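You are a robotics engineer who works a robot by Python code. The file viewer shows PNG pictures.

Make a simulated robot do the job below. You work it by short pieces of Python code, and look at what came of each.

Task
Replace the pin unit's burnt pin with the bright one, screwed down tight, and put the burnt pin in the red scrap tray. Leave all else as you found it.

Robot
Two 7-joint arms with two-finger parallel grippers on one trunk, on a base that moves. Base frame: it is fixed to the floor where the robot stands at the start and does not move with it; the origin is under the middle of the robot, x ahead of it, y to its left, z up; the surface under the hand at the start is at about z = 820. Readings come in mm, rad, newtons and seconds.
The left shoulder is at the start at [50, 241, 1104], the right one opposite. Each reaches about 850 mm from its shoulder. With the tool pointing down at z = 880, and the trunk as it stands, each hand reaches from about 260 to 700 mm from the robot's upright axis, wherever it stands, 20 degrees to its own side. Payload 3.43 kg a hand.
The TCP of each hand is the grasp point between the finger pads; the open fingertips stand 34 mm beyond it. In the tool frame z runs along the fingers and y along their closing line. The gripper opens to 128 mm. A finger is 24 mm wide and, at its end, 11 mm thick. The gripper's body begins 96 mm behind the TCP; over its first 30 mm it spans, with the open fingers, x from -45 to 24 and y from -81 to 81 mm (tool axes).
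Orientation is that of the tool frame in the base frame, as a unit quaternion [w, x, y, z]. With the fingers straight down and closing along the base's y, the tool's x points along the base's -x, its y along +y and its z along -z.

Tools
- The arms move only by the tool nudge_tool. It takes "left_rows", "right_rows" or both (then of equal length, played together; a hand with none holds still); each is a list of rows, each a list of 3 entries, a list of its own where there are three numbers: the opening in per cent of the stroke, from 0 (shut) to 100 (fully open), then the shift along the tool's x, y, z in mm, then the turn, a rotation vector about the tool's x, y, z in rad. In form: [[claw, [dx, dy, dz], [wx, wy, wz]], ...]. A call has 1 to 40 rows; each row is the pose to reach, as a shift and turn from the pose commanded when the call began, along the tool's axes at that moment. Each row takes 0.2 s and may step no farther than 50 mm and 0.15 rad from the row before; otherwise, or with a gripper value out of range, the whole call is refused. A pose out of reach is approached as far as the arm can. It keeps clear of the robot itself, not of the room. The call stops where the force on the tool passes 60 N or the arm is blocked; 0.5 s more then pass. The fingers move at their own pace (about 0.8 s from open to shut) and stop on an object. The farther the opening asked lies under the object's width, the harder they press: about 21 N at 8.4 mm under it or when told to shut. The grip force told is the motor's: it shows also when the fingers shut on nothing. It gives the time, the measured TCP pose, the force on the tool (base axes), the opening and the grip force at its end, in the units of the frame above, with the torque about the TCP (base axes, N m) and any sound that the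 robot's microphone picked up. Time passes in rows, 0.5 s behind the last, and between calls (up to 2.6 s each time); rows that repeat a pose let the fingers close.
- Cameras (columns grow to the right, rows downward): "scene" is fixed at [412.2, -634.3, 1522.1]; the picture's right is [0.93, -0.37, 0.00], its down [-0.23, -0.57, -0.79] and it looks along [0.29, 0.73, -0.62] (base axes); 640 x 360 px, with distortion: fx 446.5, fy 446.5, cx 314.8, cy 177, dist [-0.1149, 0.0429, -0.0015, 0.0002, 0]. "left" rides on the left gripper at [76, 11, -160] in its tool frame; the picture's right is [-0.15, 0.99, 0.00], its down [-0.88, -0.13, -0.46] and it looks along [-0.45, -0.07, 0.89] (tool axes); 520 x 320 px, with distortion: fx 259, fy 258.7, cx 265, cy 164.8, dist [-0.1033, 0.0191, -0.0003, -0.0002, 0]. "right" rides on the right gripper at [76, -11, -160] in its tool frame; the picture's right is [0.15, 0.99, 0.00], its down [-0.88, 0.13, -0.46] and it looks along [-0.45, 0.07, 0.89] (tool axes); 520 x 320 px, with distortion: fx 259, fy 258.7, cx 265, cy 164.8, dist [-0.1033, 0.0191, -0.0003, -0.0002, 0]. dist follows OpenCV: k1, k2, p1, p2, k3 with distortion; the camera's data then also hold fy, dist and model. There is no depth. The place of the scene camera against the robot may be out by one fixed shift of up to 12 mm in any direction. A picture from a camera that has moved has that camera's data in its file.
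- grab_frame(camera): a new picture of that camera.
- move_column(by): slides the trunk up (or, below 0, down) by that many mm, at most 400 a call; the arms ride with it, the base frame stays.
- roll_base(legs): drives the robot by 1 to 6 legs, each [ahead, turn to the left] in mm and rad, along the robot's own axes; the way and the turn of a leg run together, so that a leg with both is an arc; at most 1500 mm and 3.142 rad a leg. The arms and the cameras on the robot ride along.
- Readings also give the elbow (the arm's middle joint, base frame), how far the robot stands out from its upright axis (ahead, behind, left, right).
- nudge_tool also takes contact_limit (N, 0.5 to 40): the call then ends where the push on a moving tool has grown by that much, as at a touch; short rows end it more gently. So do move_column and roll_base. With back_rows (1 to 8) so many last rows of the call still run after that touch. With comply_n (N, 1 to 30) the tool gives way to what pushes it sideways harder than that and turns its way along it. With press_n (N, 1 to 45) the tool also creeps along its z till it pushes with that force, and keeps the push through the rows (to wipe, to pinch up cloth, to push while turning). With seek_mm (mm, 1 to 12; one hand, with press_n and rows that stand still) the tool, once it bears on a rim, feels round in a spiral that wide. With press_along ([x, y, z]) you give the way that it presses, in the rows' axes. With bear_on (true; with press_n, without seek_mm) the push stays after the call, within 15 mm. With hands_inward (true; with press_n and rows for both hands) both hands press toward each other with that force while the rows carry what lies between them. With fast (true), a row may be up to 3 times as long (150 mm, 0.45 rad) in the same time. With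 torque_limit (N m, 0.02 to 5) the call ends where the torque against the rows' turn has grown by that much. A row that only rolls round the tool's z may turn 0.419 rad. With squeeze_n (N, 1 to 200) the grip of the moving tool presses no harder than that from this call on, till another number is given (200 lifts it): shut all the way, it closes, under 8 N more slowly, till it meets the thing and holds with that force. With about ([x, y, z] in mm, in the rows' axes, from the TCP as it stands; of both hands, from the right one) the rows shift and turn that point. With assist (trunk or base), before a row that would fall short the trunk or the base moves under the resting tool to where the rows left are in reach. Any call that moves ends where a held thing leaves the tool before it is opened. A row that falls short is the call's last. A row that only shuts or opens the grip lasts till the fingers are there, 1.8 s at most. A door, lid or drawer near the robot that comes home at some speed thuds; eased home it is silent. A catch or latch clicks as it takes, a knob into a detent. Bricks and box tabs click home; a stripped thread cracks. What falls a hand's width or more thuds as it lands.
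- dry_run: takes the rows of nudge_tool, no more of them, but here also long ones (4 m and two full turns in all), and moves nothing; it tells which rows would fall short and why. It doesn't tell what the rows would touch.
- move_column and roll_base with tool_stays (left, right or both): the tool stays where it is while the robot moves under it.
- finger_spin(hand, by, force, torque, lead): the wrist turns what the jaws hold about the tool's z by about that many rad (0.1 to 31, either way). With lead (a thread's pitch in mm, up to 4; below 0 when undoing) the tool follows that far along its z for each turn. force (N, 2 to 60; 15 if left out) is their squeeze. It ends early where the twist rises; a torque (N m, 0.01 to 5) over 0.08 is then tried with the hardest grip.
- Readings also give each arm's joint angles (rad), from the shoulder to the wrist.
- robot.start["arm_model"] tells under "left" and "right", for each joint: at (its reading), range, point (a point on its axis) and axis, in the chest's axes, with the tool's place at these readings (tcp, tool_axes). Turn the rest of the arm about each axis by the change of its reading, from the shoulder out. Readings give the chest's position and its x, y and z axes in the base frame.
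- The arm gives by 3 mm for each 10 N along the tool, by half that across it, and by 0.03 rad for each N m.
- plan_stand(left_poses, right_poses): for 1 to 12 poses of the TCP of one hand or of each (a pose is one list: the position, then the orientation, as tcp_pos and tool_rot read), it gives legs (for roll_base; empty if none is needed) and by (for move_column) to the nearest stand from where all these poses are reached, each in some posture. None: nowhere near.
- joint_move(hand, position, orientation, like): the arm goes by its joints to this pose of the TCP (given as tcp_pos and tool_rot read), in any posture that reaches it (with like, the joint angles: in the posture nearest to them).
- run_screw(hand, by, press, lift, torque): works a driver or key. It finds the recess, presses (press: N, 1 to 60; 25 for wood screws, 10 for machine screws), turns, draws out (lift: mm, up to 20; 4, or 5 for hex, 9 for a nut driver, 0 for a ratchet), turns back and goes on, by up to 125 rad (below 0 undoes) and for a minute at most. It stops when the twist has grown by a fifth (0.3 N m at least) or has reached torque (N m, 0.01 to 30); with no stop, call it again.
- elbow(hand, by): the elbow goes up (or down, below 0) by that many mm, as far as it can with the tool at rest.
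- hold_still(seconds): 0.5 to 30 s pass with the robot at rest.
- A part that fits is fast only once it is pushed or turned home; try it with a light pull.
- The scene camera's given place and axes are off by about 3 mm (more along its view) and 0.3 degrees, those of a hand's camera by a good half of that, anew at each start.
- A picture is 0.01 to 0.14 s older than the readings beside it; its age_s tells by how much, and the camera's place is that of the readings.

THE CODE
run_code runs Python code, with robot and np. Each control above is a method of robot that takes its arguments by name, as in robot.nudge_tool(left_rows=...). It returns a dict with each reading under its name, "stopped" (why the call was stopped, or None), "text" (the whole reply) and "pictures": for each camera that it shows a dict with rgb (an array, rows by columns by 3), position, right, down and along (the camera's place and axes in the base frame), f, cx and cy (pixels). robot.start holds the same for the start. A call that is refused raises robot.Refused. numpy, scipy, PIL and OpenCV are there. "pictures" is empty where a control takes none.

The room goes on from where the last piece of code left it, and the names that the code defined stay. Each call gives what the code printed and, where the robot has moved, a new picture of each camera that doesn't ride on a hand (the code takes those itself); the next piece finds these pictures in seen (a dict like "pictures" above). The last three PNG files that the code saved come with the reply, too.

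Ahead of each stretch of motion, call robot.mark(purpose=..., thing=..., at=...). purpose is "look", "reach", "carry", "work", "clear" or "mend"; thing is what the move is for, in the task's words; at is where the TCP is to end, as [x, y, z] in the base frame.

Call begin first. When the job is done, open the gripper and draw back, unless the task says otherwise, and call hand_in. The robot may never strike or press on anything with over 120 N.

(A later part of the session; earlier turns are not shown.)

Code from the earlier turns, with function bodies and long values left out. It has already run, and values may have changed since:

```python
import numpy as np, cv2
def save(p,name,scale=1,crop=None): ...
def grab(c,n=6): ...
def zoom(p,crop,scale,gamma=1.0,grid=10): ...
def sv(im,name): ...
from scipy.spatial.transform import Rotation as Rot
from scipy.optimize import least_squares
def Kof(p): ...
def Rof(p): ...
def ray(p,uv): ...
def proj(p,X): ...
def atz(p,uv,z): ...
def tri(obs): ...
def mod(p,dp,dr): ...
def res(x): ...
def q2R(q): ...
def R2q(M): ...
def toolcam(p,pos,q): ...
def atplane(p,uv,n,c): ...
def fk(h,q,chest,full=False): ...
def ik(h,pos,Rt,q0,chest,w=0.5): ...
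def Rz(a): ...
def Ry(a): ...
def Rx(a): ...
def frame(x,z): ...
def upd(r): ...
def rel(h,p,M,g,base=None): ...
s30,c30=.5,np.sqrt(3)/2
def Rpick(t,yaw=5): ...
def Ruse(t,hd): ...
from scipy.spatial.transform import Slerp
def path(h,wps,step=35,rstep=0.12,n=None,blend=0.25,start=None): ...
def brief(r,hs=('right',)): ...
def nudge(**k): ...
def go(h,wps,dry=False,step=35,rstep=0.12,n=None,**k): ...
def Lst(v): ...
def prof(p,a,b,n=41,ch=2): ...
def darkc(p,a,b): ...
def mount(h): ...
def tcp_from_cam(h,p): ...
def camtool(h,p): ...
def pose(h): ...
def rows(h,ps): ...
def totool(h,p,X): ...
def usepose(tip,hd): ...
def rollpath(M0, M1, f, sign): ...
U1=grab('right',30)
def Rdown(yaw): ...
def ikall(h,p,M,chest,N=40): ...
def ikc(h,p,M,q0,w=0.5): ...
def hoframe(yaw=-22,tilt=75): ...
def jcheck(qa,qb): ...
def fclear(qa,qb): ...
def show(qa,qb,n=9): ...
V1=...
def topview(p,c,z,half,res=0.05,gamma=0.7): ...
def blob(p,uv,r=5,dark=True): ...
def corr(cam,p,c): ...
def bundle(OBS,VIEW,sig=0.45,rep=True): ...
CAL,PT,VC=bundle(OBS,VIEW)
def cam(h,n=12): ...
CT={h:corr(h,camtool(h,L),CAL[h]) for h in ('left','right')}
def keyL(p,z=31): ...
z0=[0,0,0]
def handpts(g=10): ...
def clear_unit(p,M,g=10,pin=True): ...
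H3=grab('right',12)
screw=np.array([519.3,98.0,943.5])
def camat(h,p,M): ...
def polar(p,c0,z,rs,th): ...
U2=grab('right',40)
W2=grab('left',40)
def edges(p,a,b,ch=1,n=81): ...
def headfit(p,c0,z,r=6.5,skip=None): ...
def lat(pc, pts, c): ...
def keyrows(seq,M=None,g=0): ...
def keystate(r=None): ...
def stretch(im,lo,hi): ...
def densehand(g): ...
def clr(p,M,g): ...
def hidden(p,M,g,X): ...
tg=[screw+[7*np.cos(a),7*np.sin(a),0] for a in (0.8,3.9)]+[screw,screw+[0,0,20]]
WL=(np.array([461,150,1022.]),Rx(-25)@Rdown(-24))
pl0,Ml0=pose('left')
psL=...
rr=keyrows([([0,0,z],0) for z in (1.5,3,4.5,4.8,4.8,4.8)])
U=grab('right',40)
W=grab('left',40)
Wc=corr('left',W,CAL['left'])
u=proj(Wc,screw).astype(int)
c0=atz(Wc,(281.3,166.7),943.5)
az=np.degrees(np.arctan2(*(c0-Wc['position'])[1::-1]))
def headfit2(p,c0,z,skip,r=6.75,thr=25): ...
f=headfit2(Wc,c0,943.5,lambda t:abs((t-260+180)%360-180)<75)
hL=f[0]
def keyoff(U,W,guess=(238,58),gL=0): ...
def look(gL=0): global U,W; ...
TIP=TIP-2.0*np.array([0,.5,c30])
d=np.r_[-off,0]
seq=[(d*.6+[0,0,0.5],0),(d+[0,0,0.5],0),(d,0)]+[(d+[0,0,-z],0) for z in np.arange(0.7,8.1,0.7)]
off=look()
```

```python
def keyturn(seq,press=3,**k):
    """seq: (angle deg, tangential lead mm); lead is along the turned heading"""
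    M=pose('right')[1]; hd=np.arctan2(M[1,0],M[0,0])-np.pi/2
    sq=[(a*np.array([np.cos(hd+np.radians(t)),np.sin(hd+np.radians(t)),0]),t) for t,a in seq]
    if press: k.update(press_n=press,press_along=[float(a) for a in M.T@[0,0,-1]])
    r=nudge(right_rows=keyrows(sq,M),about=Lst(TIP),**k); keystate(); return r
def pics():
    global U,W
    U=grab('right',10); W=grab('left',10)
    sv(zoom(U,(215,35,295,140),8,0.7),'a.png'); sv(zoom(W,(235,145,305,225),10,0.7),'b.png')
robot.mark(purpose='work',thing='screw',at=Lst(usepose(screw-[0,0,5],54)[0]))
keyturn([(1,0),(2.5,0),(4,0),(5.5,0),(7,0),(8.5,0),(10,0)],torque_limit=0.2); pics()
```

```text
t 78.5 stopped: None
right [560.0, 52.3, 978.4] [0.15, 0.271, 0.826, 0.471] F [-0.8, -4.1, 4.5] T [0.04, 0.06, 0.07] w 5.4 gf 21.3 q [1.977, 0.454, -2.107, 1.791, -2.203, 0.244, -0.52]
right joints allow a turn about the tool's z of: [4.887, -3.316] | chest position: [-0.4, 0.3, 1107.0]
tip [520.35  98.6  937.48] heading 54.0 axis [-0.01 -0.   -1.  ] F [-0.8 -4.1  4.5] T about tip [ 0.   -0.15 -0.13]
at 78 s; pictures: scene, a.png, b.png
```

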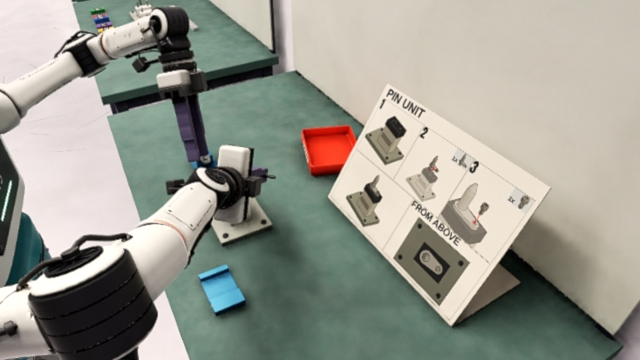

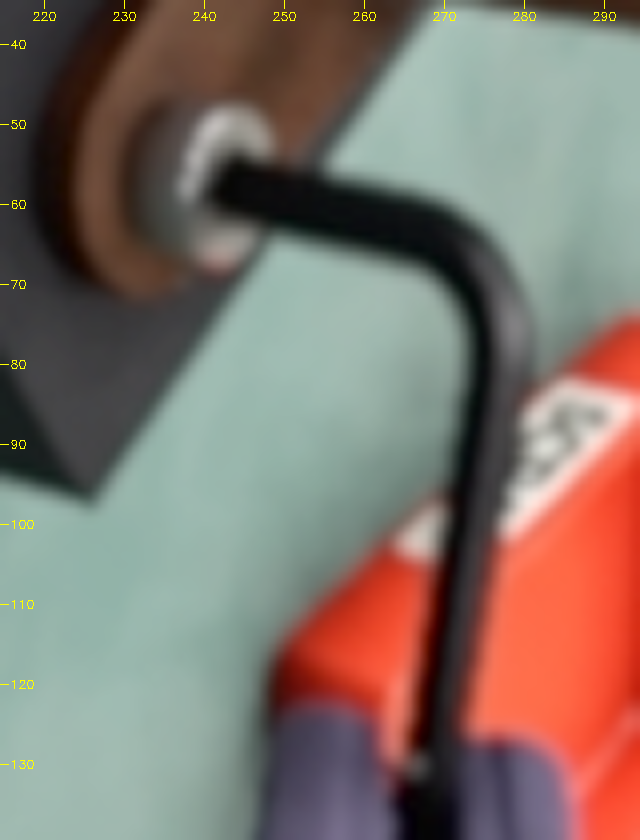

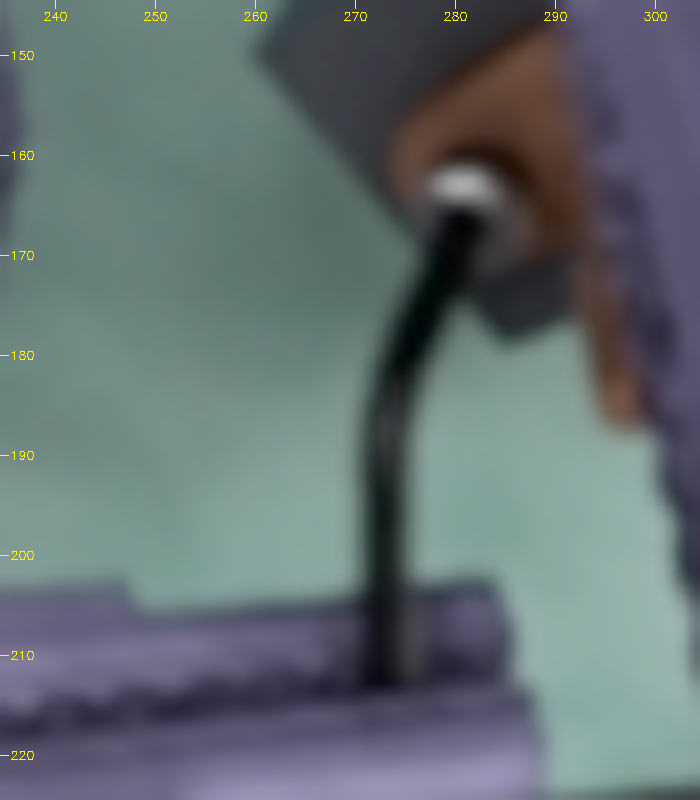

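```python
robot.mark(purpose='work',thing='screw',at=Lst(usepose(screw-[0,0,5],60)[0]))
keyturn([(1,0.2),(2,0.5),(3,0.8),(4,1.1),(5,1.4),(6,1.6)]); pics()
```

```text
t 80.3 stopped: None
right [564.7, 58.3, 978.8] [0.126, 0.224, 0.84, 0.479] F [-1.4, -3.2, 3.1] T [0.06, 0.11, 0.11] w 5.4 gf 21.2 q [2.119, 0.33, -2.339, 1.7, -2.063, -0.045, -0.569]
right joints allow a turn about the tool's z of: [3.84, -3.142] | chest position: [-0.2, -0.1, 1107.0]
tip [520.69  99.88 936.69] heading 60.3 axis [-0.01 -0.01 -1.  ] F [-1.4 -3.2  3.1] T about tip [ 0.07 -0.09 -0.09]
at 80 s; pictures: scene, a.png, b.png
```

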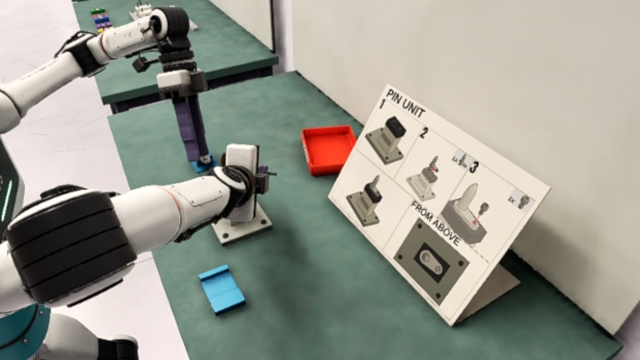

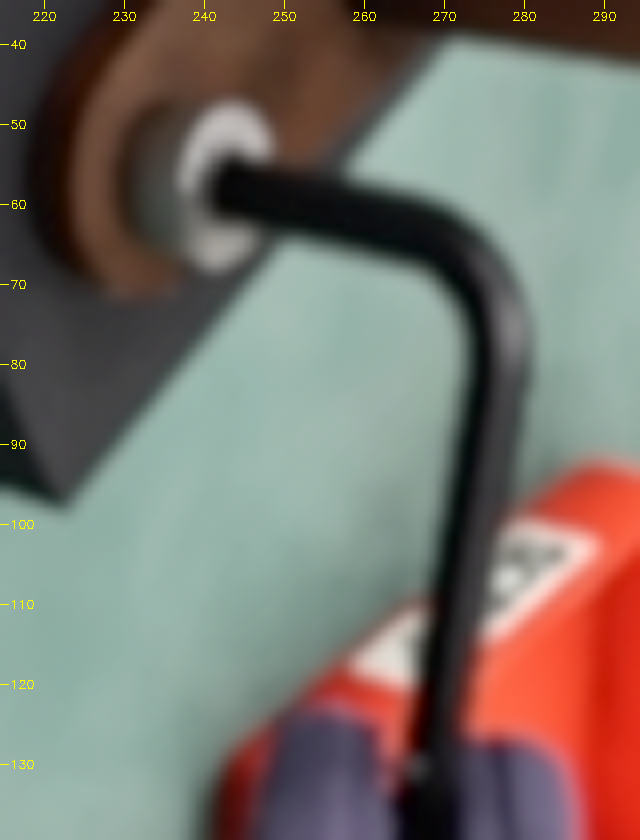

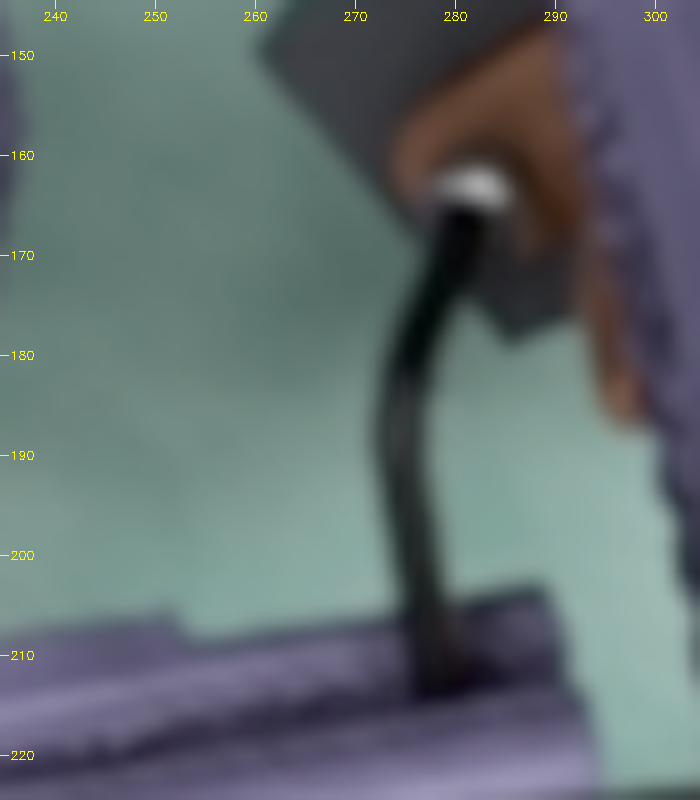

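```python
robot.mark(purpose='work',thing='screw',at=Lst(usepose(screw-[0,0,5],70)[0]))
keyturn([(1.2,0),(2.5,0),(4,0),(5.5,0),(7,0),(8.5,0),(10,0)],torque_limit=0.35); pics()
```

```text
t 82.3 stopped: None
right [571.2, 66.9, 978.1] [0.083, 0.152, 0.855, 0.49] F [1.3, -2.6, 2.6] T [0.06, 0.1, 0.06] w 5.4 gf 21.5 q [2.178, 0.168, -2.557, 1.529, -2.155, -0.419, -0.417]
right joints allow a turn about the tool's z of: [3.316, -2.967] | chest position: [-0.0, 0.2, 1106.9]
tip [520.48  99.2  937.77] heading 70.1 axis [-0.01 -0.01 -1.  ] F [ 1.3 -2.6  2.6] T about tip [ 0.08  0.02 -0.03]
at 82 s; pictures: scene, a.png, b.png
```

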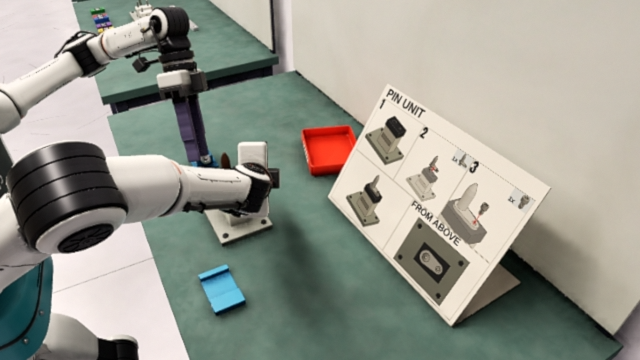

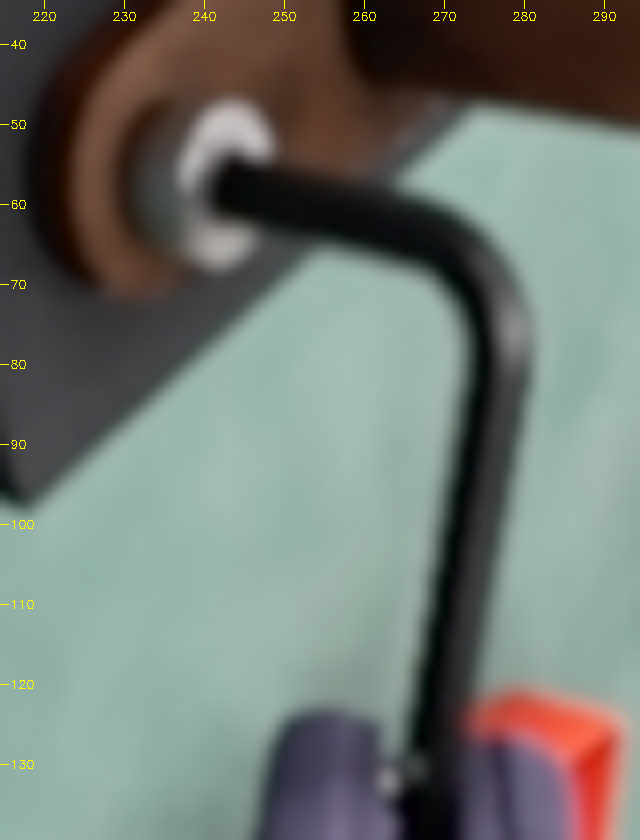

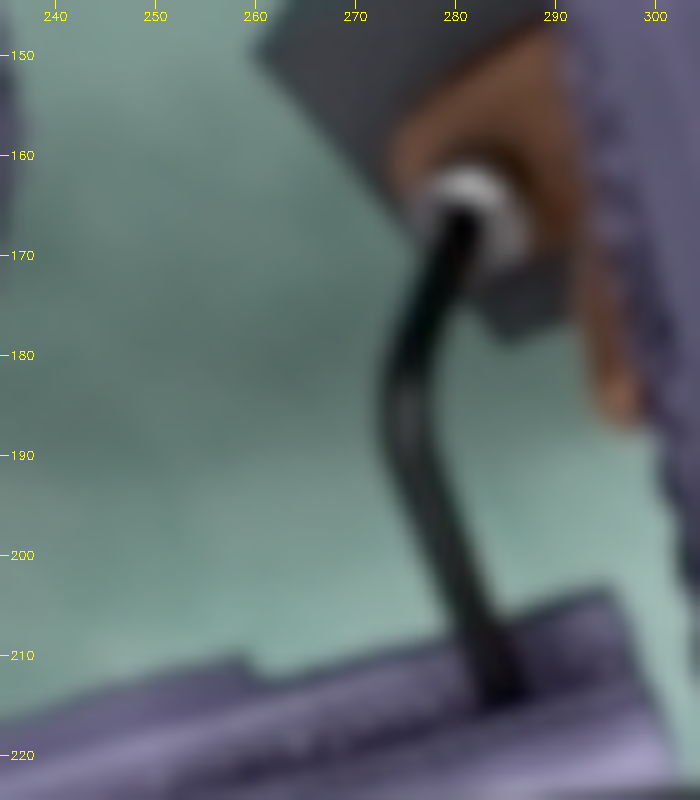

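```python
robot.mark(purpose='work',thing='screw',at=Lst(usepose(screw-[0,0,5],88)[0]))
keyturn([(t,-0.8*min(1,t/6)) for t in (1.5,3.5,5.5,7.5,9.5,11.5,13.5,15.5,17,18,18,18)],torque_limit=0.3); pics()
```

```text
t 85.0 stopped: None
right [580.1, 84.5, 978.4] [0.004, 0.019, 0.869, 0.495] F [0.0, 0.7, 1.8] T [0.08, 0.17, -0.04] w 5.4 gf 20.6 q [2.03, 0.059, -2.58, 1.127, -2.477, -0.855, -0.216]
right joints allow a turn about the tool's z of: [3.142, -2.967] | chest position: [-0.2, 0.4, 1107.0]
tip [519.92 100.03 937.88] heading 88.0 axis [-0.01 -0.01 -1.  ] F [0.  0.7 1.8] T about tip [0.02 0.06 0.  ]
at 85 s; pictures: scene, a.png, b.png
```

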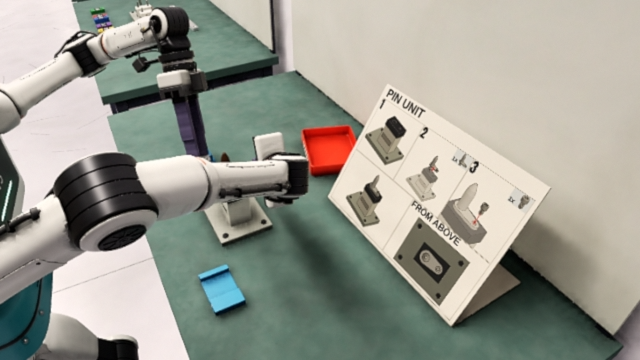

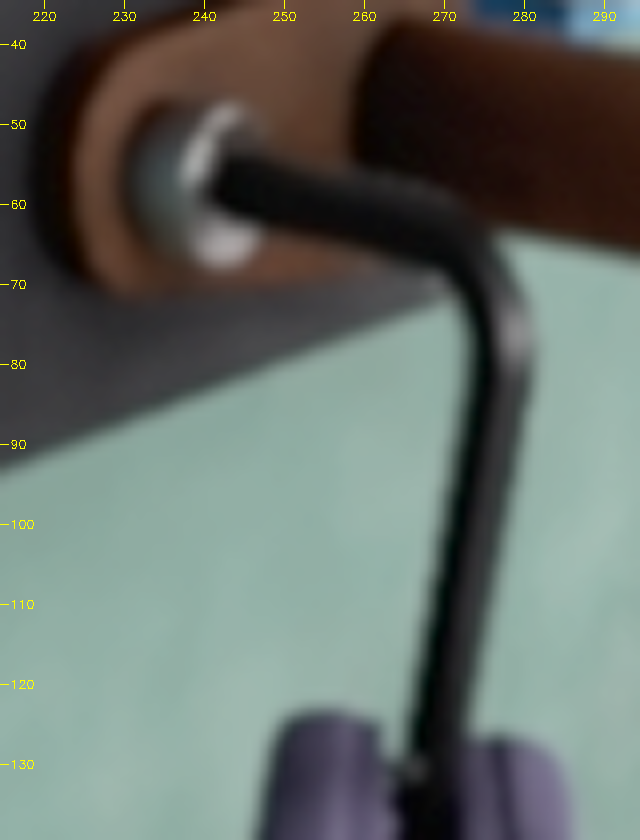

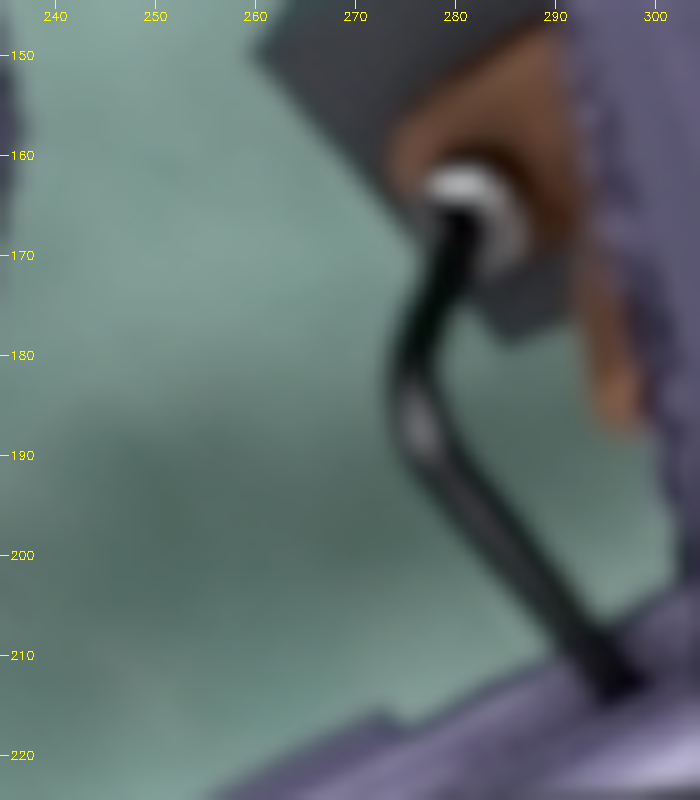

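```python
U2c=corr('right',U2,CAL['right']); W2c=corr('left',W2,CAL['left'])
print('pin tip',tri([(VC['U1'],(368,53)),(VC['V1'],(289.8,156)),(VC['S'],(223.8,152.8)),(corr('right',H3,CAL['right']),(268.5,57.5))]))
sv(zoom(U1,(255,0,385,80),8,0.7),'a.png')
sv(topview(VC['V1'],[517,118],936,50,0.125,0.7),'b.png')
sv(zoom(V1,(405,0,505,45),10,0.8),'c.png')
```

```text
pin tip (array([514.51, 137.56, 990.26]), [array([ 0.1, -1.4]), array([0.1, 0.7]), array([-0.3,  0.2]), array([0.3, 0.7])])
at 85 s; pictures: a.png, b.png, c.png
```

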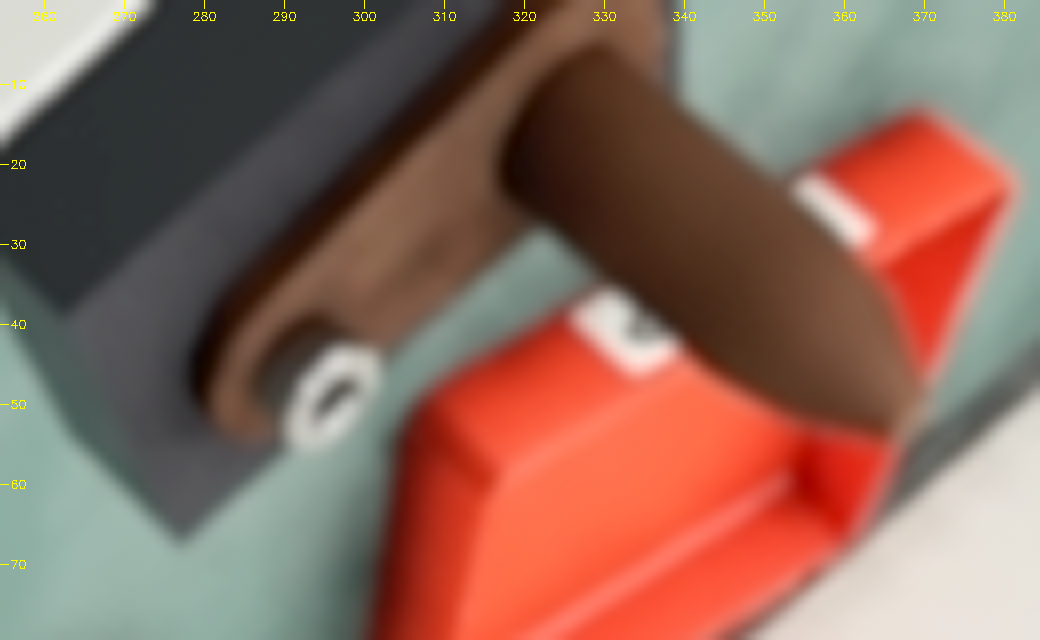

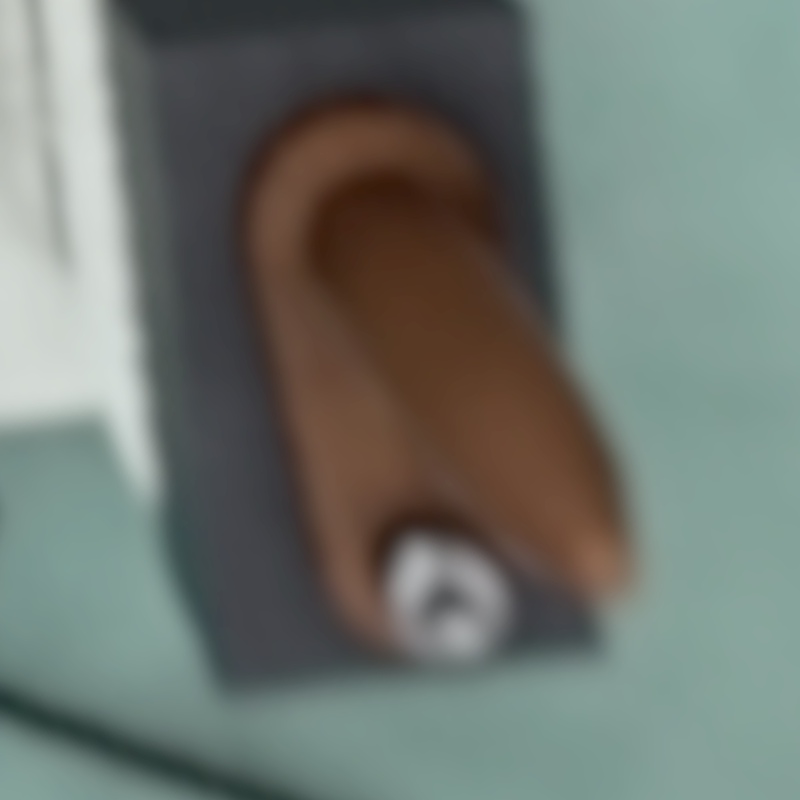

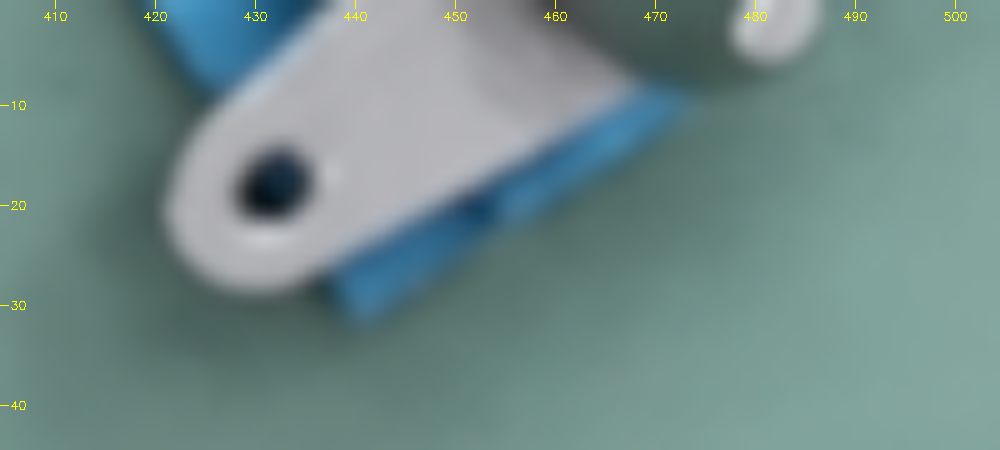

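```python
PIN=np.array([514.5,137.7])
def clr_unit(p,M,g,pin=True):
    W=p+densehand(g)@M.T
    rad=np.interp(W[:,2],[968,980,990],[10,7,2.5])
    d1=np.hypot(np.maximum(np.hypot(W[:,0]-PIN[0],W[:,1]-PIN[1])-rad,0),np.maximum(W[:,2]-990,0))
    Q=(W-[517,119,0])@Rz(7); d2=np.linalg.norm(np.c_[np.maximum(abs(Q[:,0])-25,0),np.maximum(abs(Q[:,1])-43,0),np.maximum(Q[:,2]-936,0)],axis=1)
    return round(min(d1.min() if pin else 1e9,d2.min(),W[:,2].min()-820))
pr0,Mr0=pose('right'); pl0,Ml0=pose('left')
hdw=72; hv=np.array([np.cos(np.radians(hdw)),np.sin(np.radians(hdw)),0]); xv=np.array([-hv[1],hv[0],0])
RWAIT=usepose(screw-100*hv-22*xv+[0,0,14],hdw)
psR=[(pr0+[0,0,z],Mr0,0) for z in (3,7,12)]+path('right',[(pr0+[-3,-25,22],Slerp([0,1],Rot.from_matrix([Mr0,RWAIT[1]]))(.15).as_matrix(),0),(RWAIT[0],RWAIT[1],0)],n=8,start=(pr0+[0,0,12],Mr0))
Ms=Rdown(0); pS=screw+[0,0,34+9]
psL=[(pl0,Ml0,34)]*5+path('left',[(np.array([487,104,1030]),Rx(-9)@Rdown(-9),22),(pS+[-2,-1,28],Ms,18),(pS,Ms,18)],n=12)
psR+=[psR[-1]]*(len(psL)-len(psR))
KEYP=np.array([[x,0,17] for x in range(-34,60,8)]+[TIP])
print([(clr_unit(a,A,g),round(np.linalg.norm((a+densehand(g)@A.T)[:,None]-(b+np.vstack([densehand(4),KEYP])@B.T)[None],axis=2).min())) for (a,A,g),(b,B,_) in zip(psL,psR)])
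WB=RWAIT[0]+np.vstack([densehand(4),KEYP])@RWAIT[1].T
print([round(np.linalg.norm((screw+[0,0,27]+densehand(18)@Rdown(y).T)[:,None]-WB[None],axis=2).min()) for y in range(0,360,30)])
print(proj(camat('right',*RWAIT),[screw,[514.5,137.7,990]]))
rl,rr=rows('left',psL),rows('right',psR)
t=robot.dry_run(left_rows=rl,right_rows=rr)['text']; print(t)
```

```text
[(28, 66), (28, 65), (28, 65), (28, 65), (28, 66), (27, 71), (25, 75), (23, 77), (21, 81), (19, 83), (18, 81), (17, 78), (16, 76), (16, 79), (11, 78), (9, 74), (9, 74)]
[69, 67, 69, 69, 65, 73, 68, 66, 71, 84, 80, 67]
[[285.46  33.18]
 [342.99  25.99]]
every row is in reach
at 85 s; pictures: scene
```

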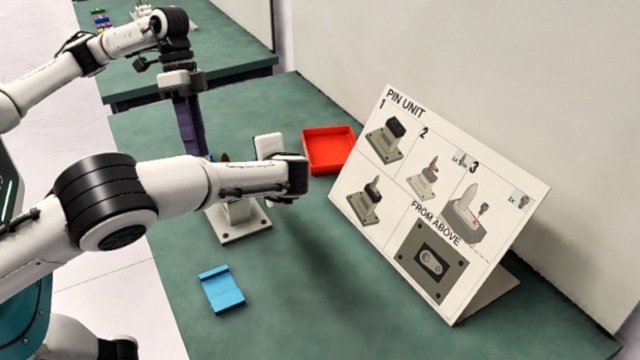

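```python
RWAIT=usepose(screw-98*hv-8*xv+[0,0,14],hdw); print(proj(camat('right',*RWAIT),[screw,[514.5,137.7,930],[514.5,137.7,990]]))
psR=[(pr0+[0,0,z],Mr0,0) for z in (3,7,12)]+path('right',[(pr0+[-3,-25,22],Slerp([0,1],Rot.from_matrix([Mr0,RWAIT[1]]))(.15).as_matrix(),0),(RWAIT[0],RWAIT[1],0)],n=8,start=(pr0+[0,0,12],Mr0))
psR+=[psR[-1]]*(len(psL)-len(psR)); rr=rows('right',psR)
robot.mark(purpose='reach',thing='screw',at=Lst(pS))
nudge(left_rows=rl,right_rows=rr)
U=grab('right',24); W=grab('left',24)
save(U,'a.png',2); sv(zoom(W,(215,90,335,200),9,0.7),'b.png'); sv(zoom(U,(245,0,365,85),9,0.7),'c.png')
print(tcp_from_cam('left',W)[0],proj(corr('left',W,CAL['left']),screw))
```

```text
[[282.25  47.5 ]
 [288.29  31.56]
 [339.22  39.92]]
t 89.0 stopped: None
left [520.6, 97.4, 989.0] [-0.002, -0.001, 1.0, 0.002] F [0.5, -0.4, 0.4] T [0.01, 0.0, 0.0] w 23.3 gf 0.0 q [1.765, 0.358, -1.487, 1.321, -1.429, 1.766, -2.155]
right [548.5, -29.6, 995.9] [0.081, 0.132, 0.855, 0.495] F [-0.6, -0.1, 0.8] T [-0.01, 0.0, -0.04] w 5.4 gf 21.3 q [2.257, 0.483, -2.569, 1.689, -2.513, -0.48, -0.297]
left joints allow a turn about the tool's z of: [0.698, -5.236] | right joints allow a turn about the tool's z of: [3.316, -2.967] | chest position: [0.4, 0.4, 1106.5]
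[518.21  98.66 987.73] [261.5  137.84]
at 89 s; pictures: scene, a.png, b.png, c.png
```

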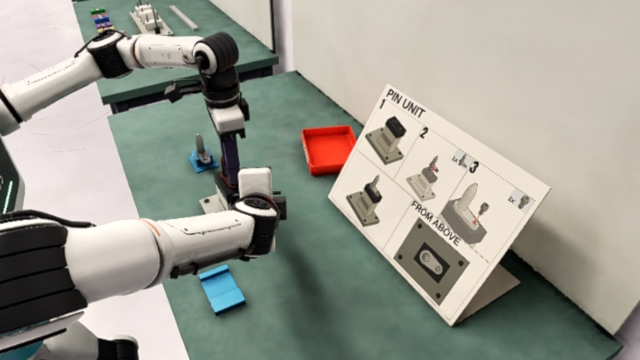

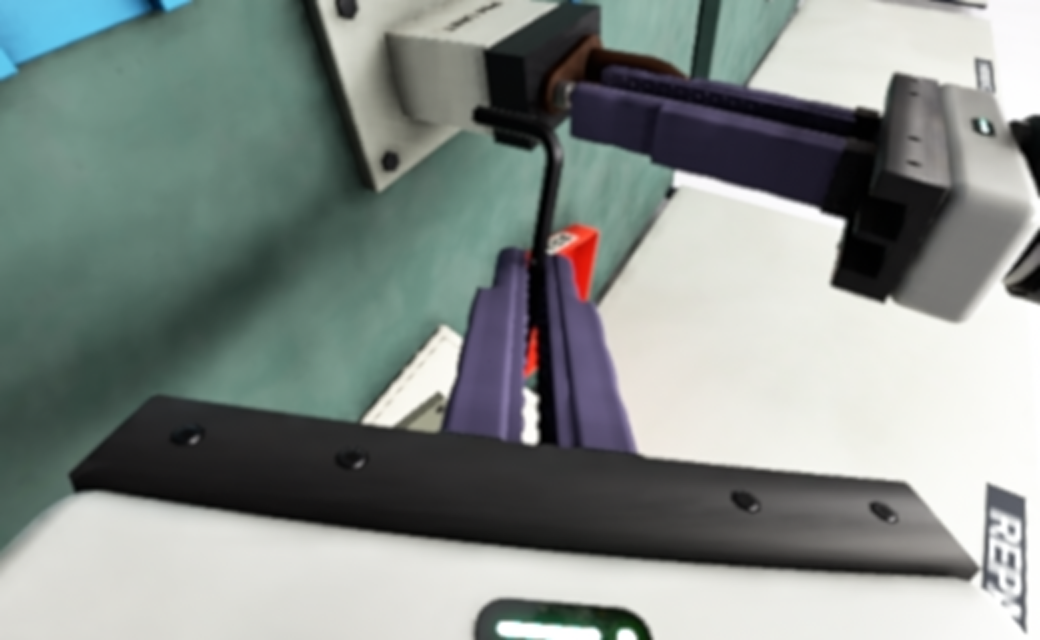

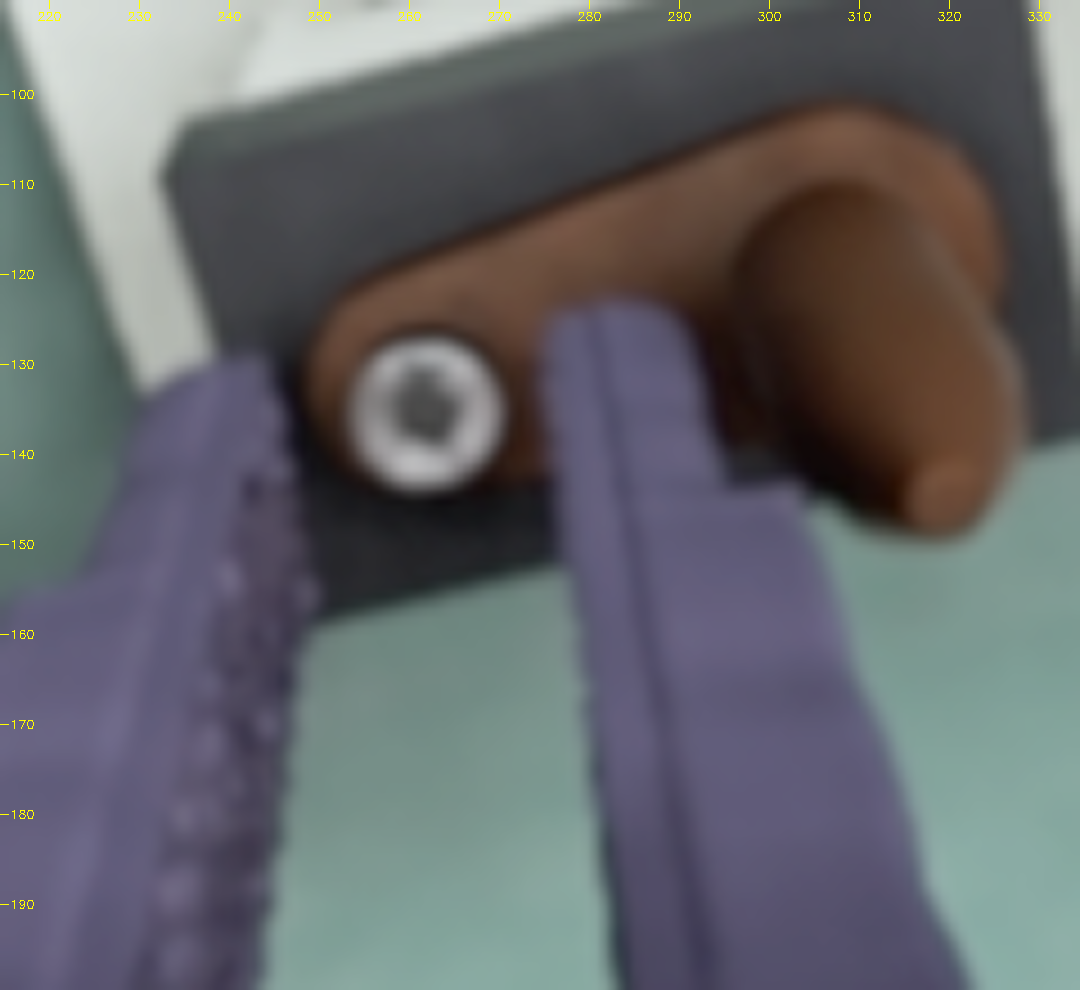

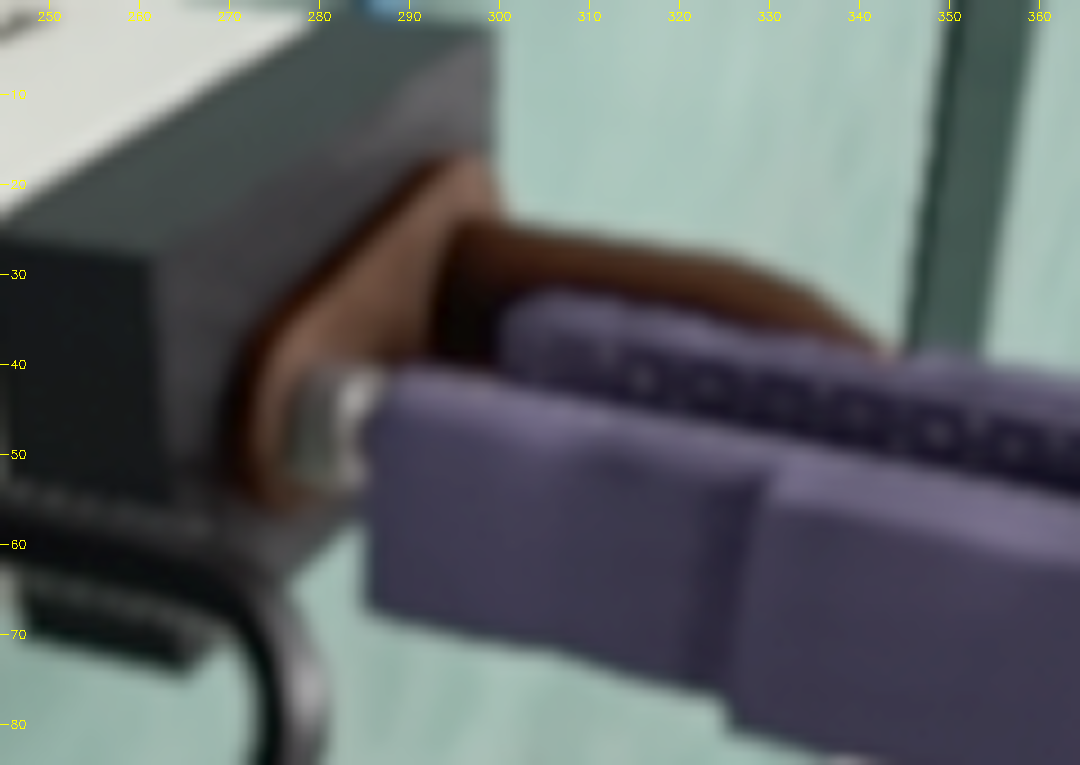

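```python
Wc=corr('left',W,CAL['left']); f=headfit(Wc,atz(Wc,(262,135.6),943.5),943.5); print(f,proj(Wc,f[0]))
t=totool('left',W,f[0]); print(t)
dx,dy=t[0],t[1]
robot.mark(purpose='reach',thing='screw',at=[519,98,971])
rw=[[17,[dx*.7,dy*.7,3],z0],[17,[dx,dy,7],z0],[17,[dx,dy,11],z0],[17,[dx,dy,14],z0]]+[[17,[dx,dy,z],z0] for z in np.arange(15,22.1,0.8)]
rw+=[[17,[dx,dy,rw[-1][1][2]-1.2],z0]]
r=nudge(left_rows=rw,contact_limit=2.5,back_rows=1)
W=grab('left',24); U=grab('right',12); print(tcp_from_cam('left',W)[0])
sv(zoom(W,(225,110,315,180),11,0.7),'b.png'); sv(zoom(U,(245,0,365,85),9,0.7),'c.png')
```

```text
(array([517.33,  98.52, 943.5 ]), np.float64(6.876133180366735), np.float64(0.12171118608091254)) [261.76 135.56]
[ 0.68 -0.28 44.23]
t 92.2 stopped: stopped in row 14 (left hand): the force on the tool changed by as much as was asked; the commanded pose now lies on the row's line, as far along as the tool got
left [518.8, 97.4, 969.7] [-0.002, -0.001, 1.0, 0.002] F [-0.7, 0.0, 1.0] T [0.01, 0.0, 0.01] w 21.1 gf 0.1 q [1.735, 0.368, -1.497, 1.349, -1.449, 1.737, -2.143]
left joints allow a turn about the tool's z of: [0.873, -5.236] | chest position: [0.4, 0.4, 1106.5] | stopped in row 14 (left hand): the force on the tool changed by as much as was asked; the commanded pose now lies on the row's line, as far along as the tool got
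[518.06  98.08 967.75]
at 92 s; pictures: scene, b.png, c.png
```

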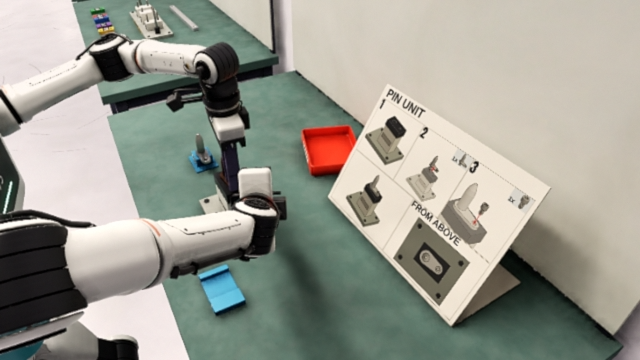

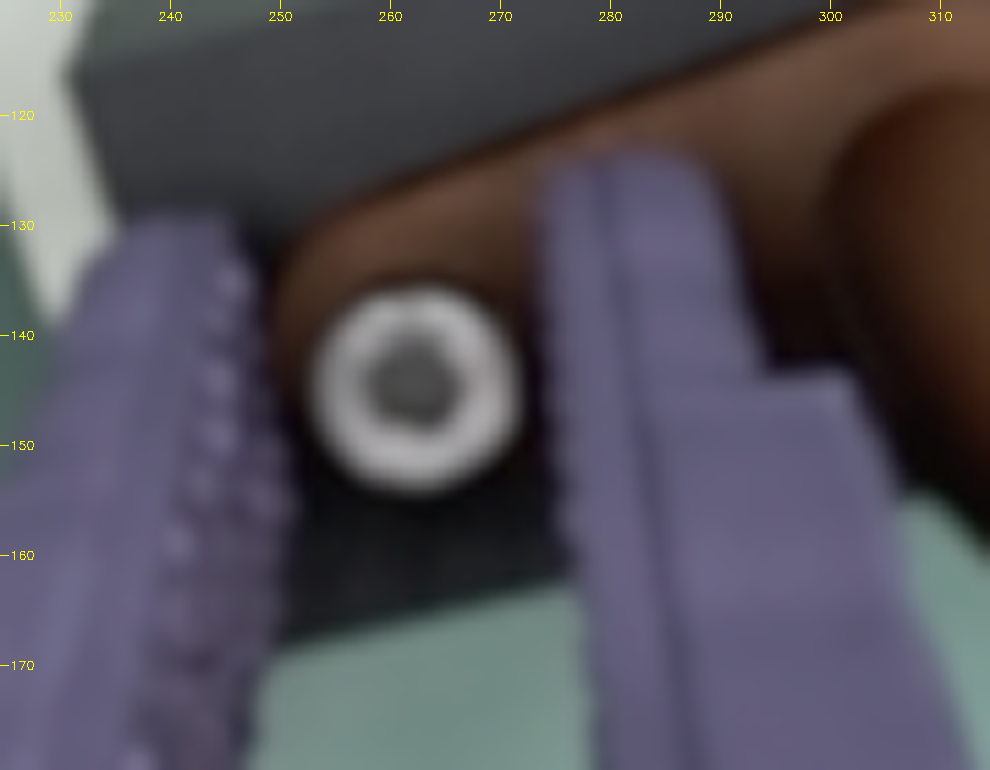

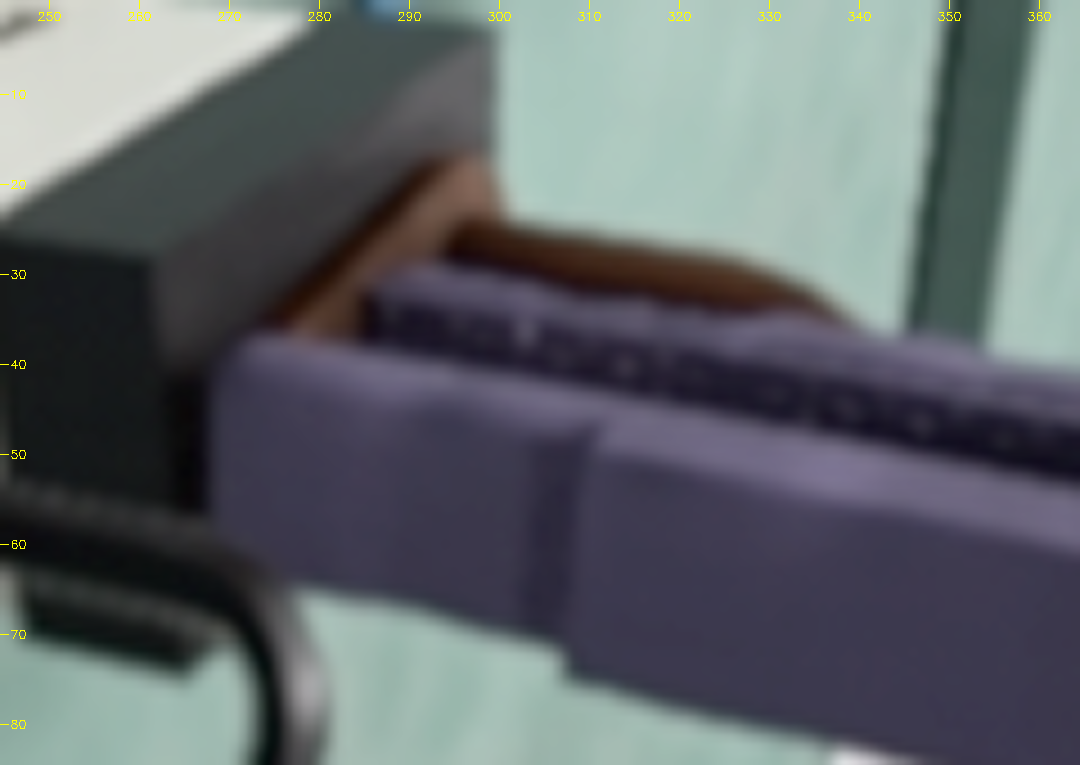

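```python
def headtool(W,z=25.5,guess=(262.3,144.8)):
    c=dict(CT['left']); F=np.diag([-1,1,-1.])  # tool frame turned upright
    c['position']=F@CT['left']['position']; c['right'],c['down'],c['along']=(F@Rof(CT['left'])).T; c['rgb']=W['rgb']
    f=headfit(c,atz(c,guess,-z),-z); return F@f[0],f[1],proj(c,f[0])
t,rad,uv=headtool(W); print(t,rad,uv); W0=W
robot.mark(purpose='work',thing='screw',at=[518.5,98,972])
if np.hypot(t[0],t[1])>0.6: nudge(left_rows=[[17,[t[0],t[1],-0.5],z0]])
r=upd(robot.finger_spin(hand='left',by=-12.57,force=15,lead=-1.25)); brief(r,('left',))
W=grab('left',24); U=grab('right',12); print(tcp_from_cam('left',W))
sv(zoom(W,(215,100,325,190),9,0.7),'b.png'); sv(zoom(U,(245,0,365,85),9,0.7),'c.png')
```

```text
[ 0.07  0.22 25.5 ] 6.8591759966317785 [262.27 144.9 ]
t 139.8 stopped: None
left [519.8, 99.0, 972.1] [0.001, 1.0, 0.001, -0.005] F [-1.0, 0.0, -0.6] T [-0.03, 0.04, -0.03] w 20.1 gf 0.1 q [1.71, 0.365, -1.456, 1.337, -1.471, 1.765, 0.991]
chest position: [0.4, 0.4, 1106.5] | fingers rolled: -12.566 | strokes: 5
(array([519.13,  98.3 , 971.06]), array([[ 1.  ,  0.  , -0.01],
       [ 0.  , -1.  , -0.  ],
       [-0.01,  0.  , -1.  ]]))
at 140 s; pictures: scene, b.png, c.png
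```

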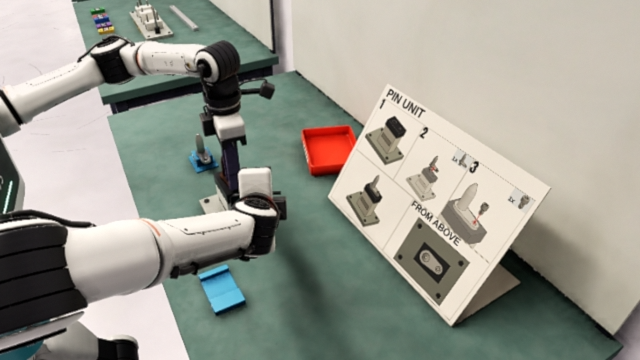

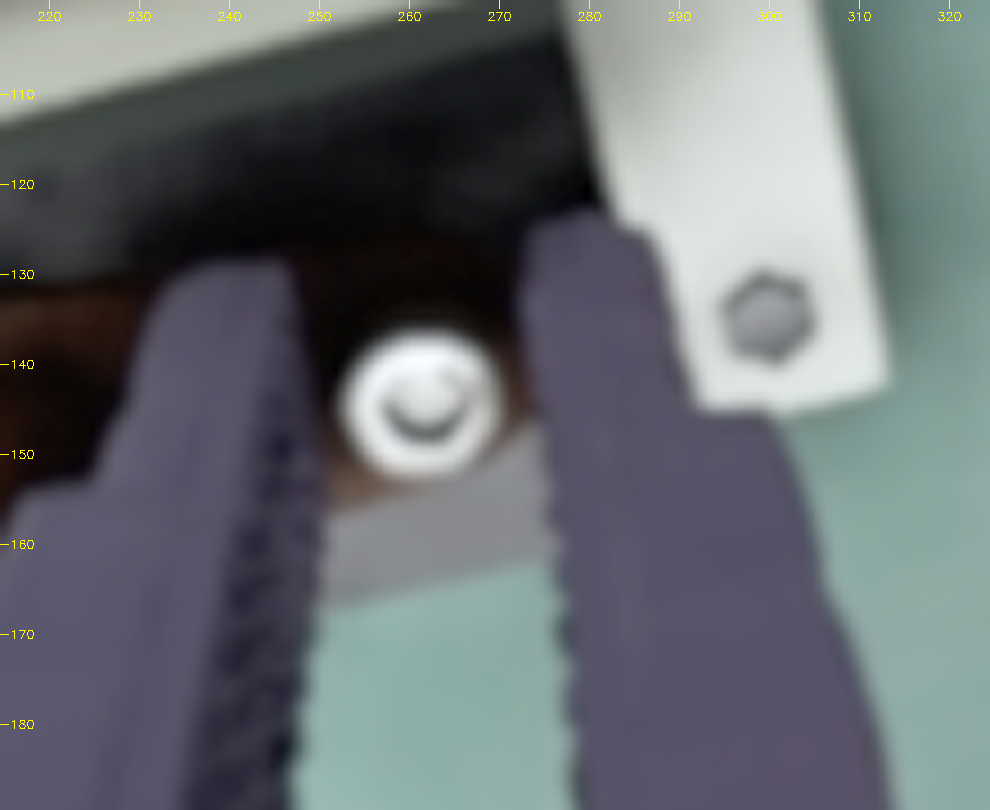

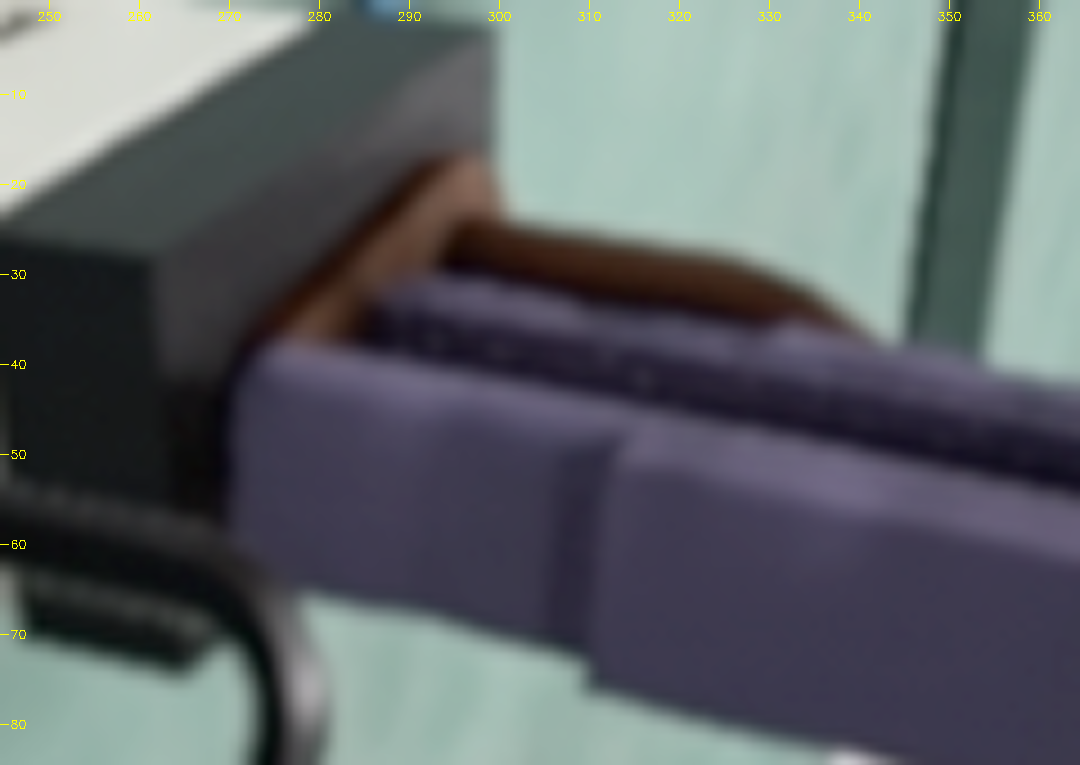

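```python
def stepedge(p,a,b,ch=1):
    uv,v=prof(p,a,b,61,ch); lo,hi=v[:8].mean(),v[-8:].mean(); m=(lo+hi)/2
    k=np.argmax((v-m)*np.sign(hi-lo)>0); f=k-(v[k]-m)/(v[k]-v[k-1]); return uv[0]+(uv[-1]-uv[0])*f/60
ux=Rz(7)@np.array([1.,0,0])
for nm,P_,g in (('before',W0,(262.3,144.9)),('after',W,(261.5,144.3))):
    c=corr('left',P_,CAL['left'])
    E=np.array([atz(c,stepedge(P_,(u,v-4),(u,v+4)),930) for u,v in ((255,166.6),(262,165),(270,163.4))])
    out=[]
    for z in (943.5,946):
        f=headfit(c,atz(c,g,z),z); out.append((z,np.round((E-f[0])@ux,2).tolist(),round(f[1],2)))
    print(nm,out)
print(r['text'])
```

```text
before [(943.5, [24.21, 24.16, 24.18], np.float64(6.81)), (946, [25.2, 25.16, 25.17], np.float64(6.71))]
after [(943.5, [-24.15, -24.0, -24.05], np.float64(6.38)), (946, [-25.19, -25.04, -25.09], np.float64(6.3))]
time_s: 139.8
left_tcp_pos: [519.8, 99.0, 972.1]
left_tool_rot: [0.001, 1.0, 0.001, -0.005]
left_wrist_force: [-1.0, 0.0, -0.6]
left_mean force: [-0.07, 0.14, -0.07]
left_wrist_torque: [-0.03, 0.04, -0.03]
left_grip_width: 20.1
left_gripper_force: 0.1
left_joint angles: [1.71, 0.365, -1.456, 1.337, -1.471, 1.765, 0.991]
left_elbow: [345.2, 331.9, 1147.9]
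right_tcp_pos: [548.5, -29.6, 996.0]
right_tool_rot: [0.081, 0.132, 0.855, 0.495]
right_wrist_force: [0.7, 0.2, -0.3]
right_mean force: [-0.02, 0.07, 0.14]
right_wrist_torque: [-0.01, -0.03, -0.04]
right_grip_width: 5.4
right_gripper_force: 21.2
right_joint angles: [2.257, 0.483, -2.569, 1.689, -2.513, -0.48, -0.297]
right_elbow: [276.8, -377.7, 1269.3]
trunk travel left (down, up): [-277.0, 124.0]
robot x, y, heading: [-1.4, 3.7, -0.004]
stands out: [622.0, 280.0, 399.0, 448.0]
chest position: [0.4, 0.4, 1106.5]
chest axes: [[1.0, 0.0, 0.0], [0.0, 1.0, 0.0], [0.0, 0.0, 1.0]]
fingers rolled: -12.566
strokes: 5
at 140 s; pictures: none, as the robot has not moved
```

```python
robot.mark(purpose='work',thing='screw',at=[519,98,972])
a=np.radians(107)
nudge(left_rows=[[17,z0,[0,0,float(a*f)]] for f in (.12,.32,.54,.76,.92,1)])
W=grab('left',24); U=grab('right',30); print(tcp_from_cam('left',W))
Uc=corr('right',U,CAL['right'])
print(proj(Uc,[screw+[0,0,z] for z in (-8,0,2.5)]))
sv(zoom(W,(215,100,325,190),9,0.7),'b.png'); sv(zoom(U,(255,20,315,75),16,0.7),'c.png')
```

```text
t 141.4 stopped: None
left [520.0, 99.0, 972.2] [-0.005, -0.595, 0.804, 0.003] F [0.0, 0.6, -0.2] T [0.01, 0.0, -0.01] w 22.1 gf 0.2 q [1.681, 0.36, -1.407, 1.333, -1.508, 1.796, -0.878]
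left joints allow a turn about the tool's z of: [2.094, -3.84] | chest position: [0.4, 0.4, 1106.5]
(array([519.39,  96.85, 972.02]), array([[-0.29, -0.96, -0.01],
       [-0.96,  0.29, -0.  ],
       [ 0.  ,  0.01, -1.  ]]))
[[277.87  45.47]
 [284.73  46.77]
 [286.9   47.19]]
at 141 s; pictures: scene, b.png, c.png
```

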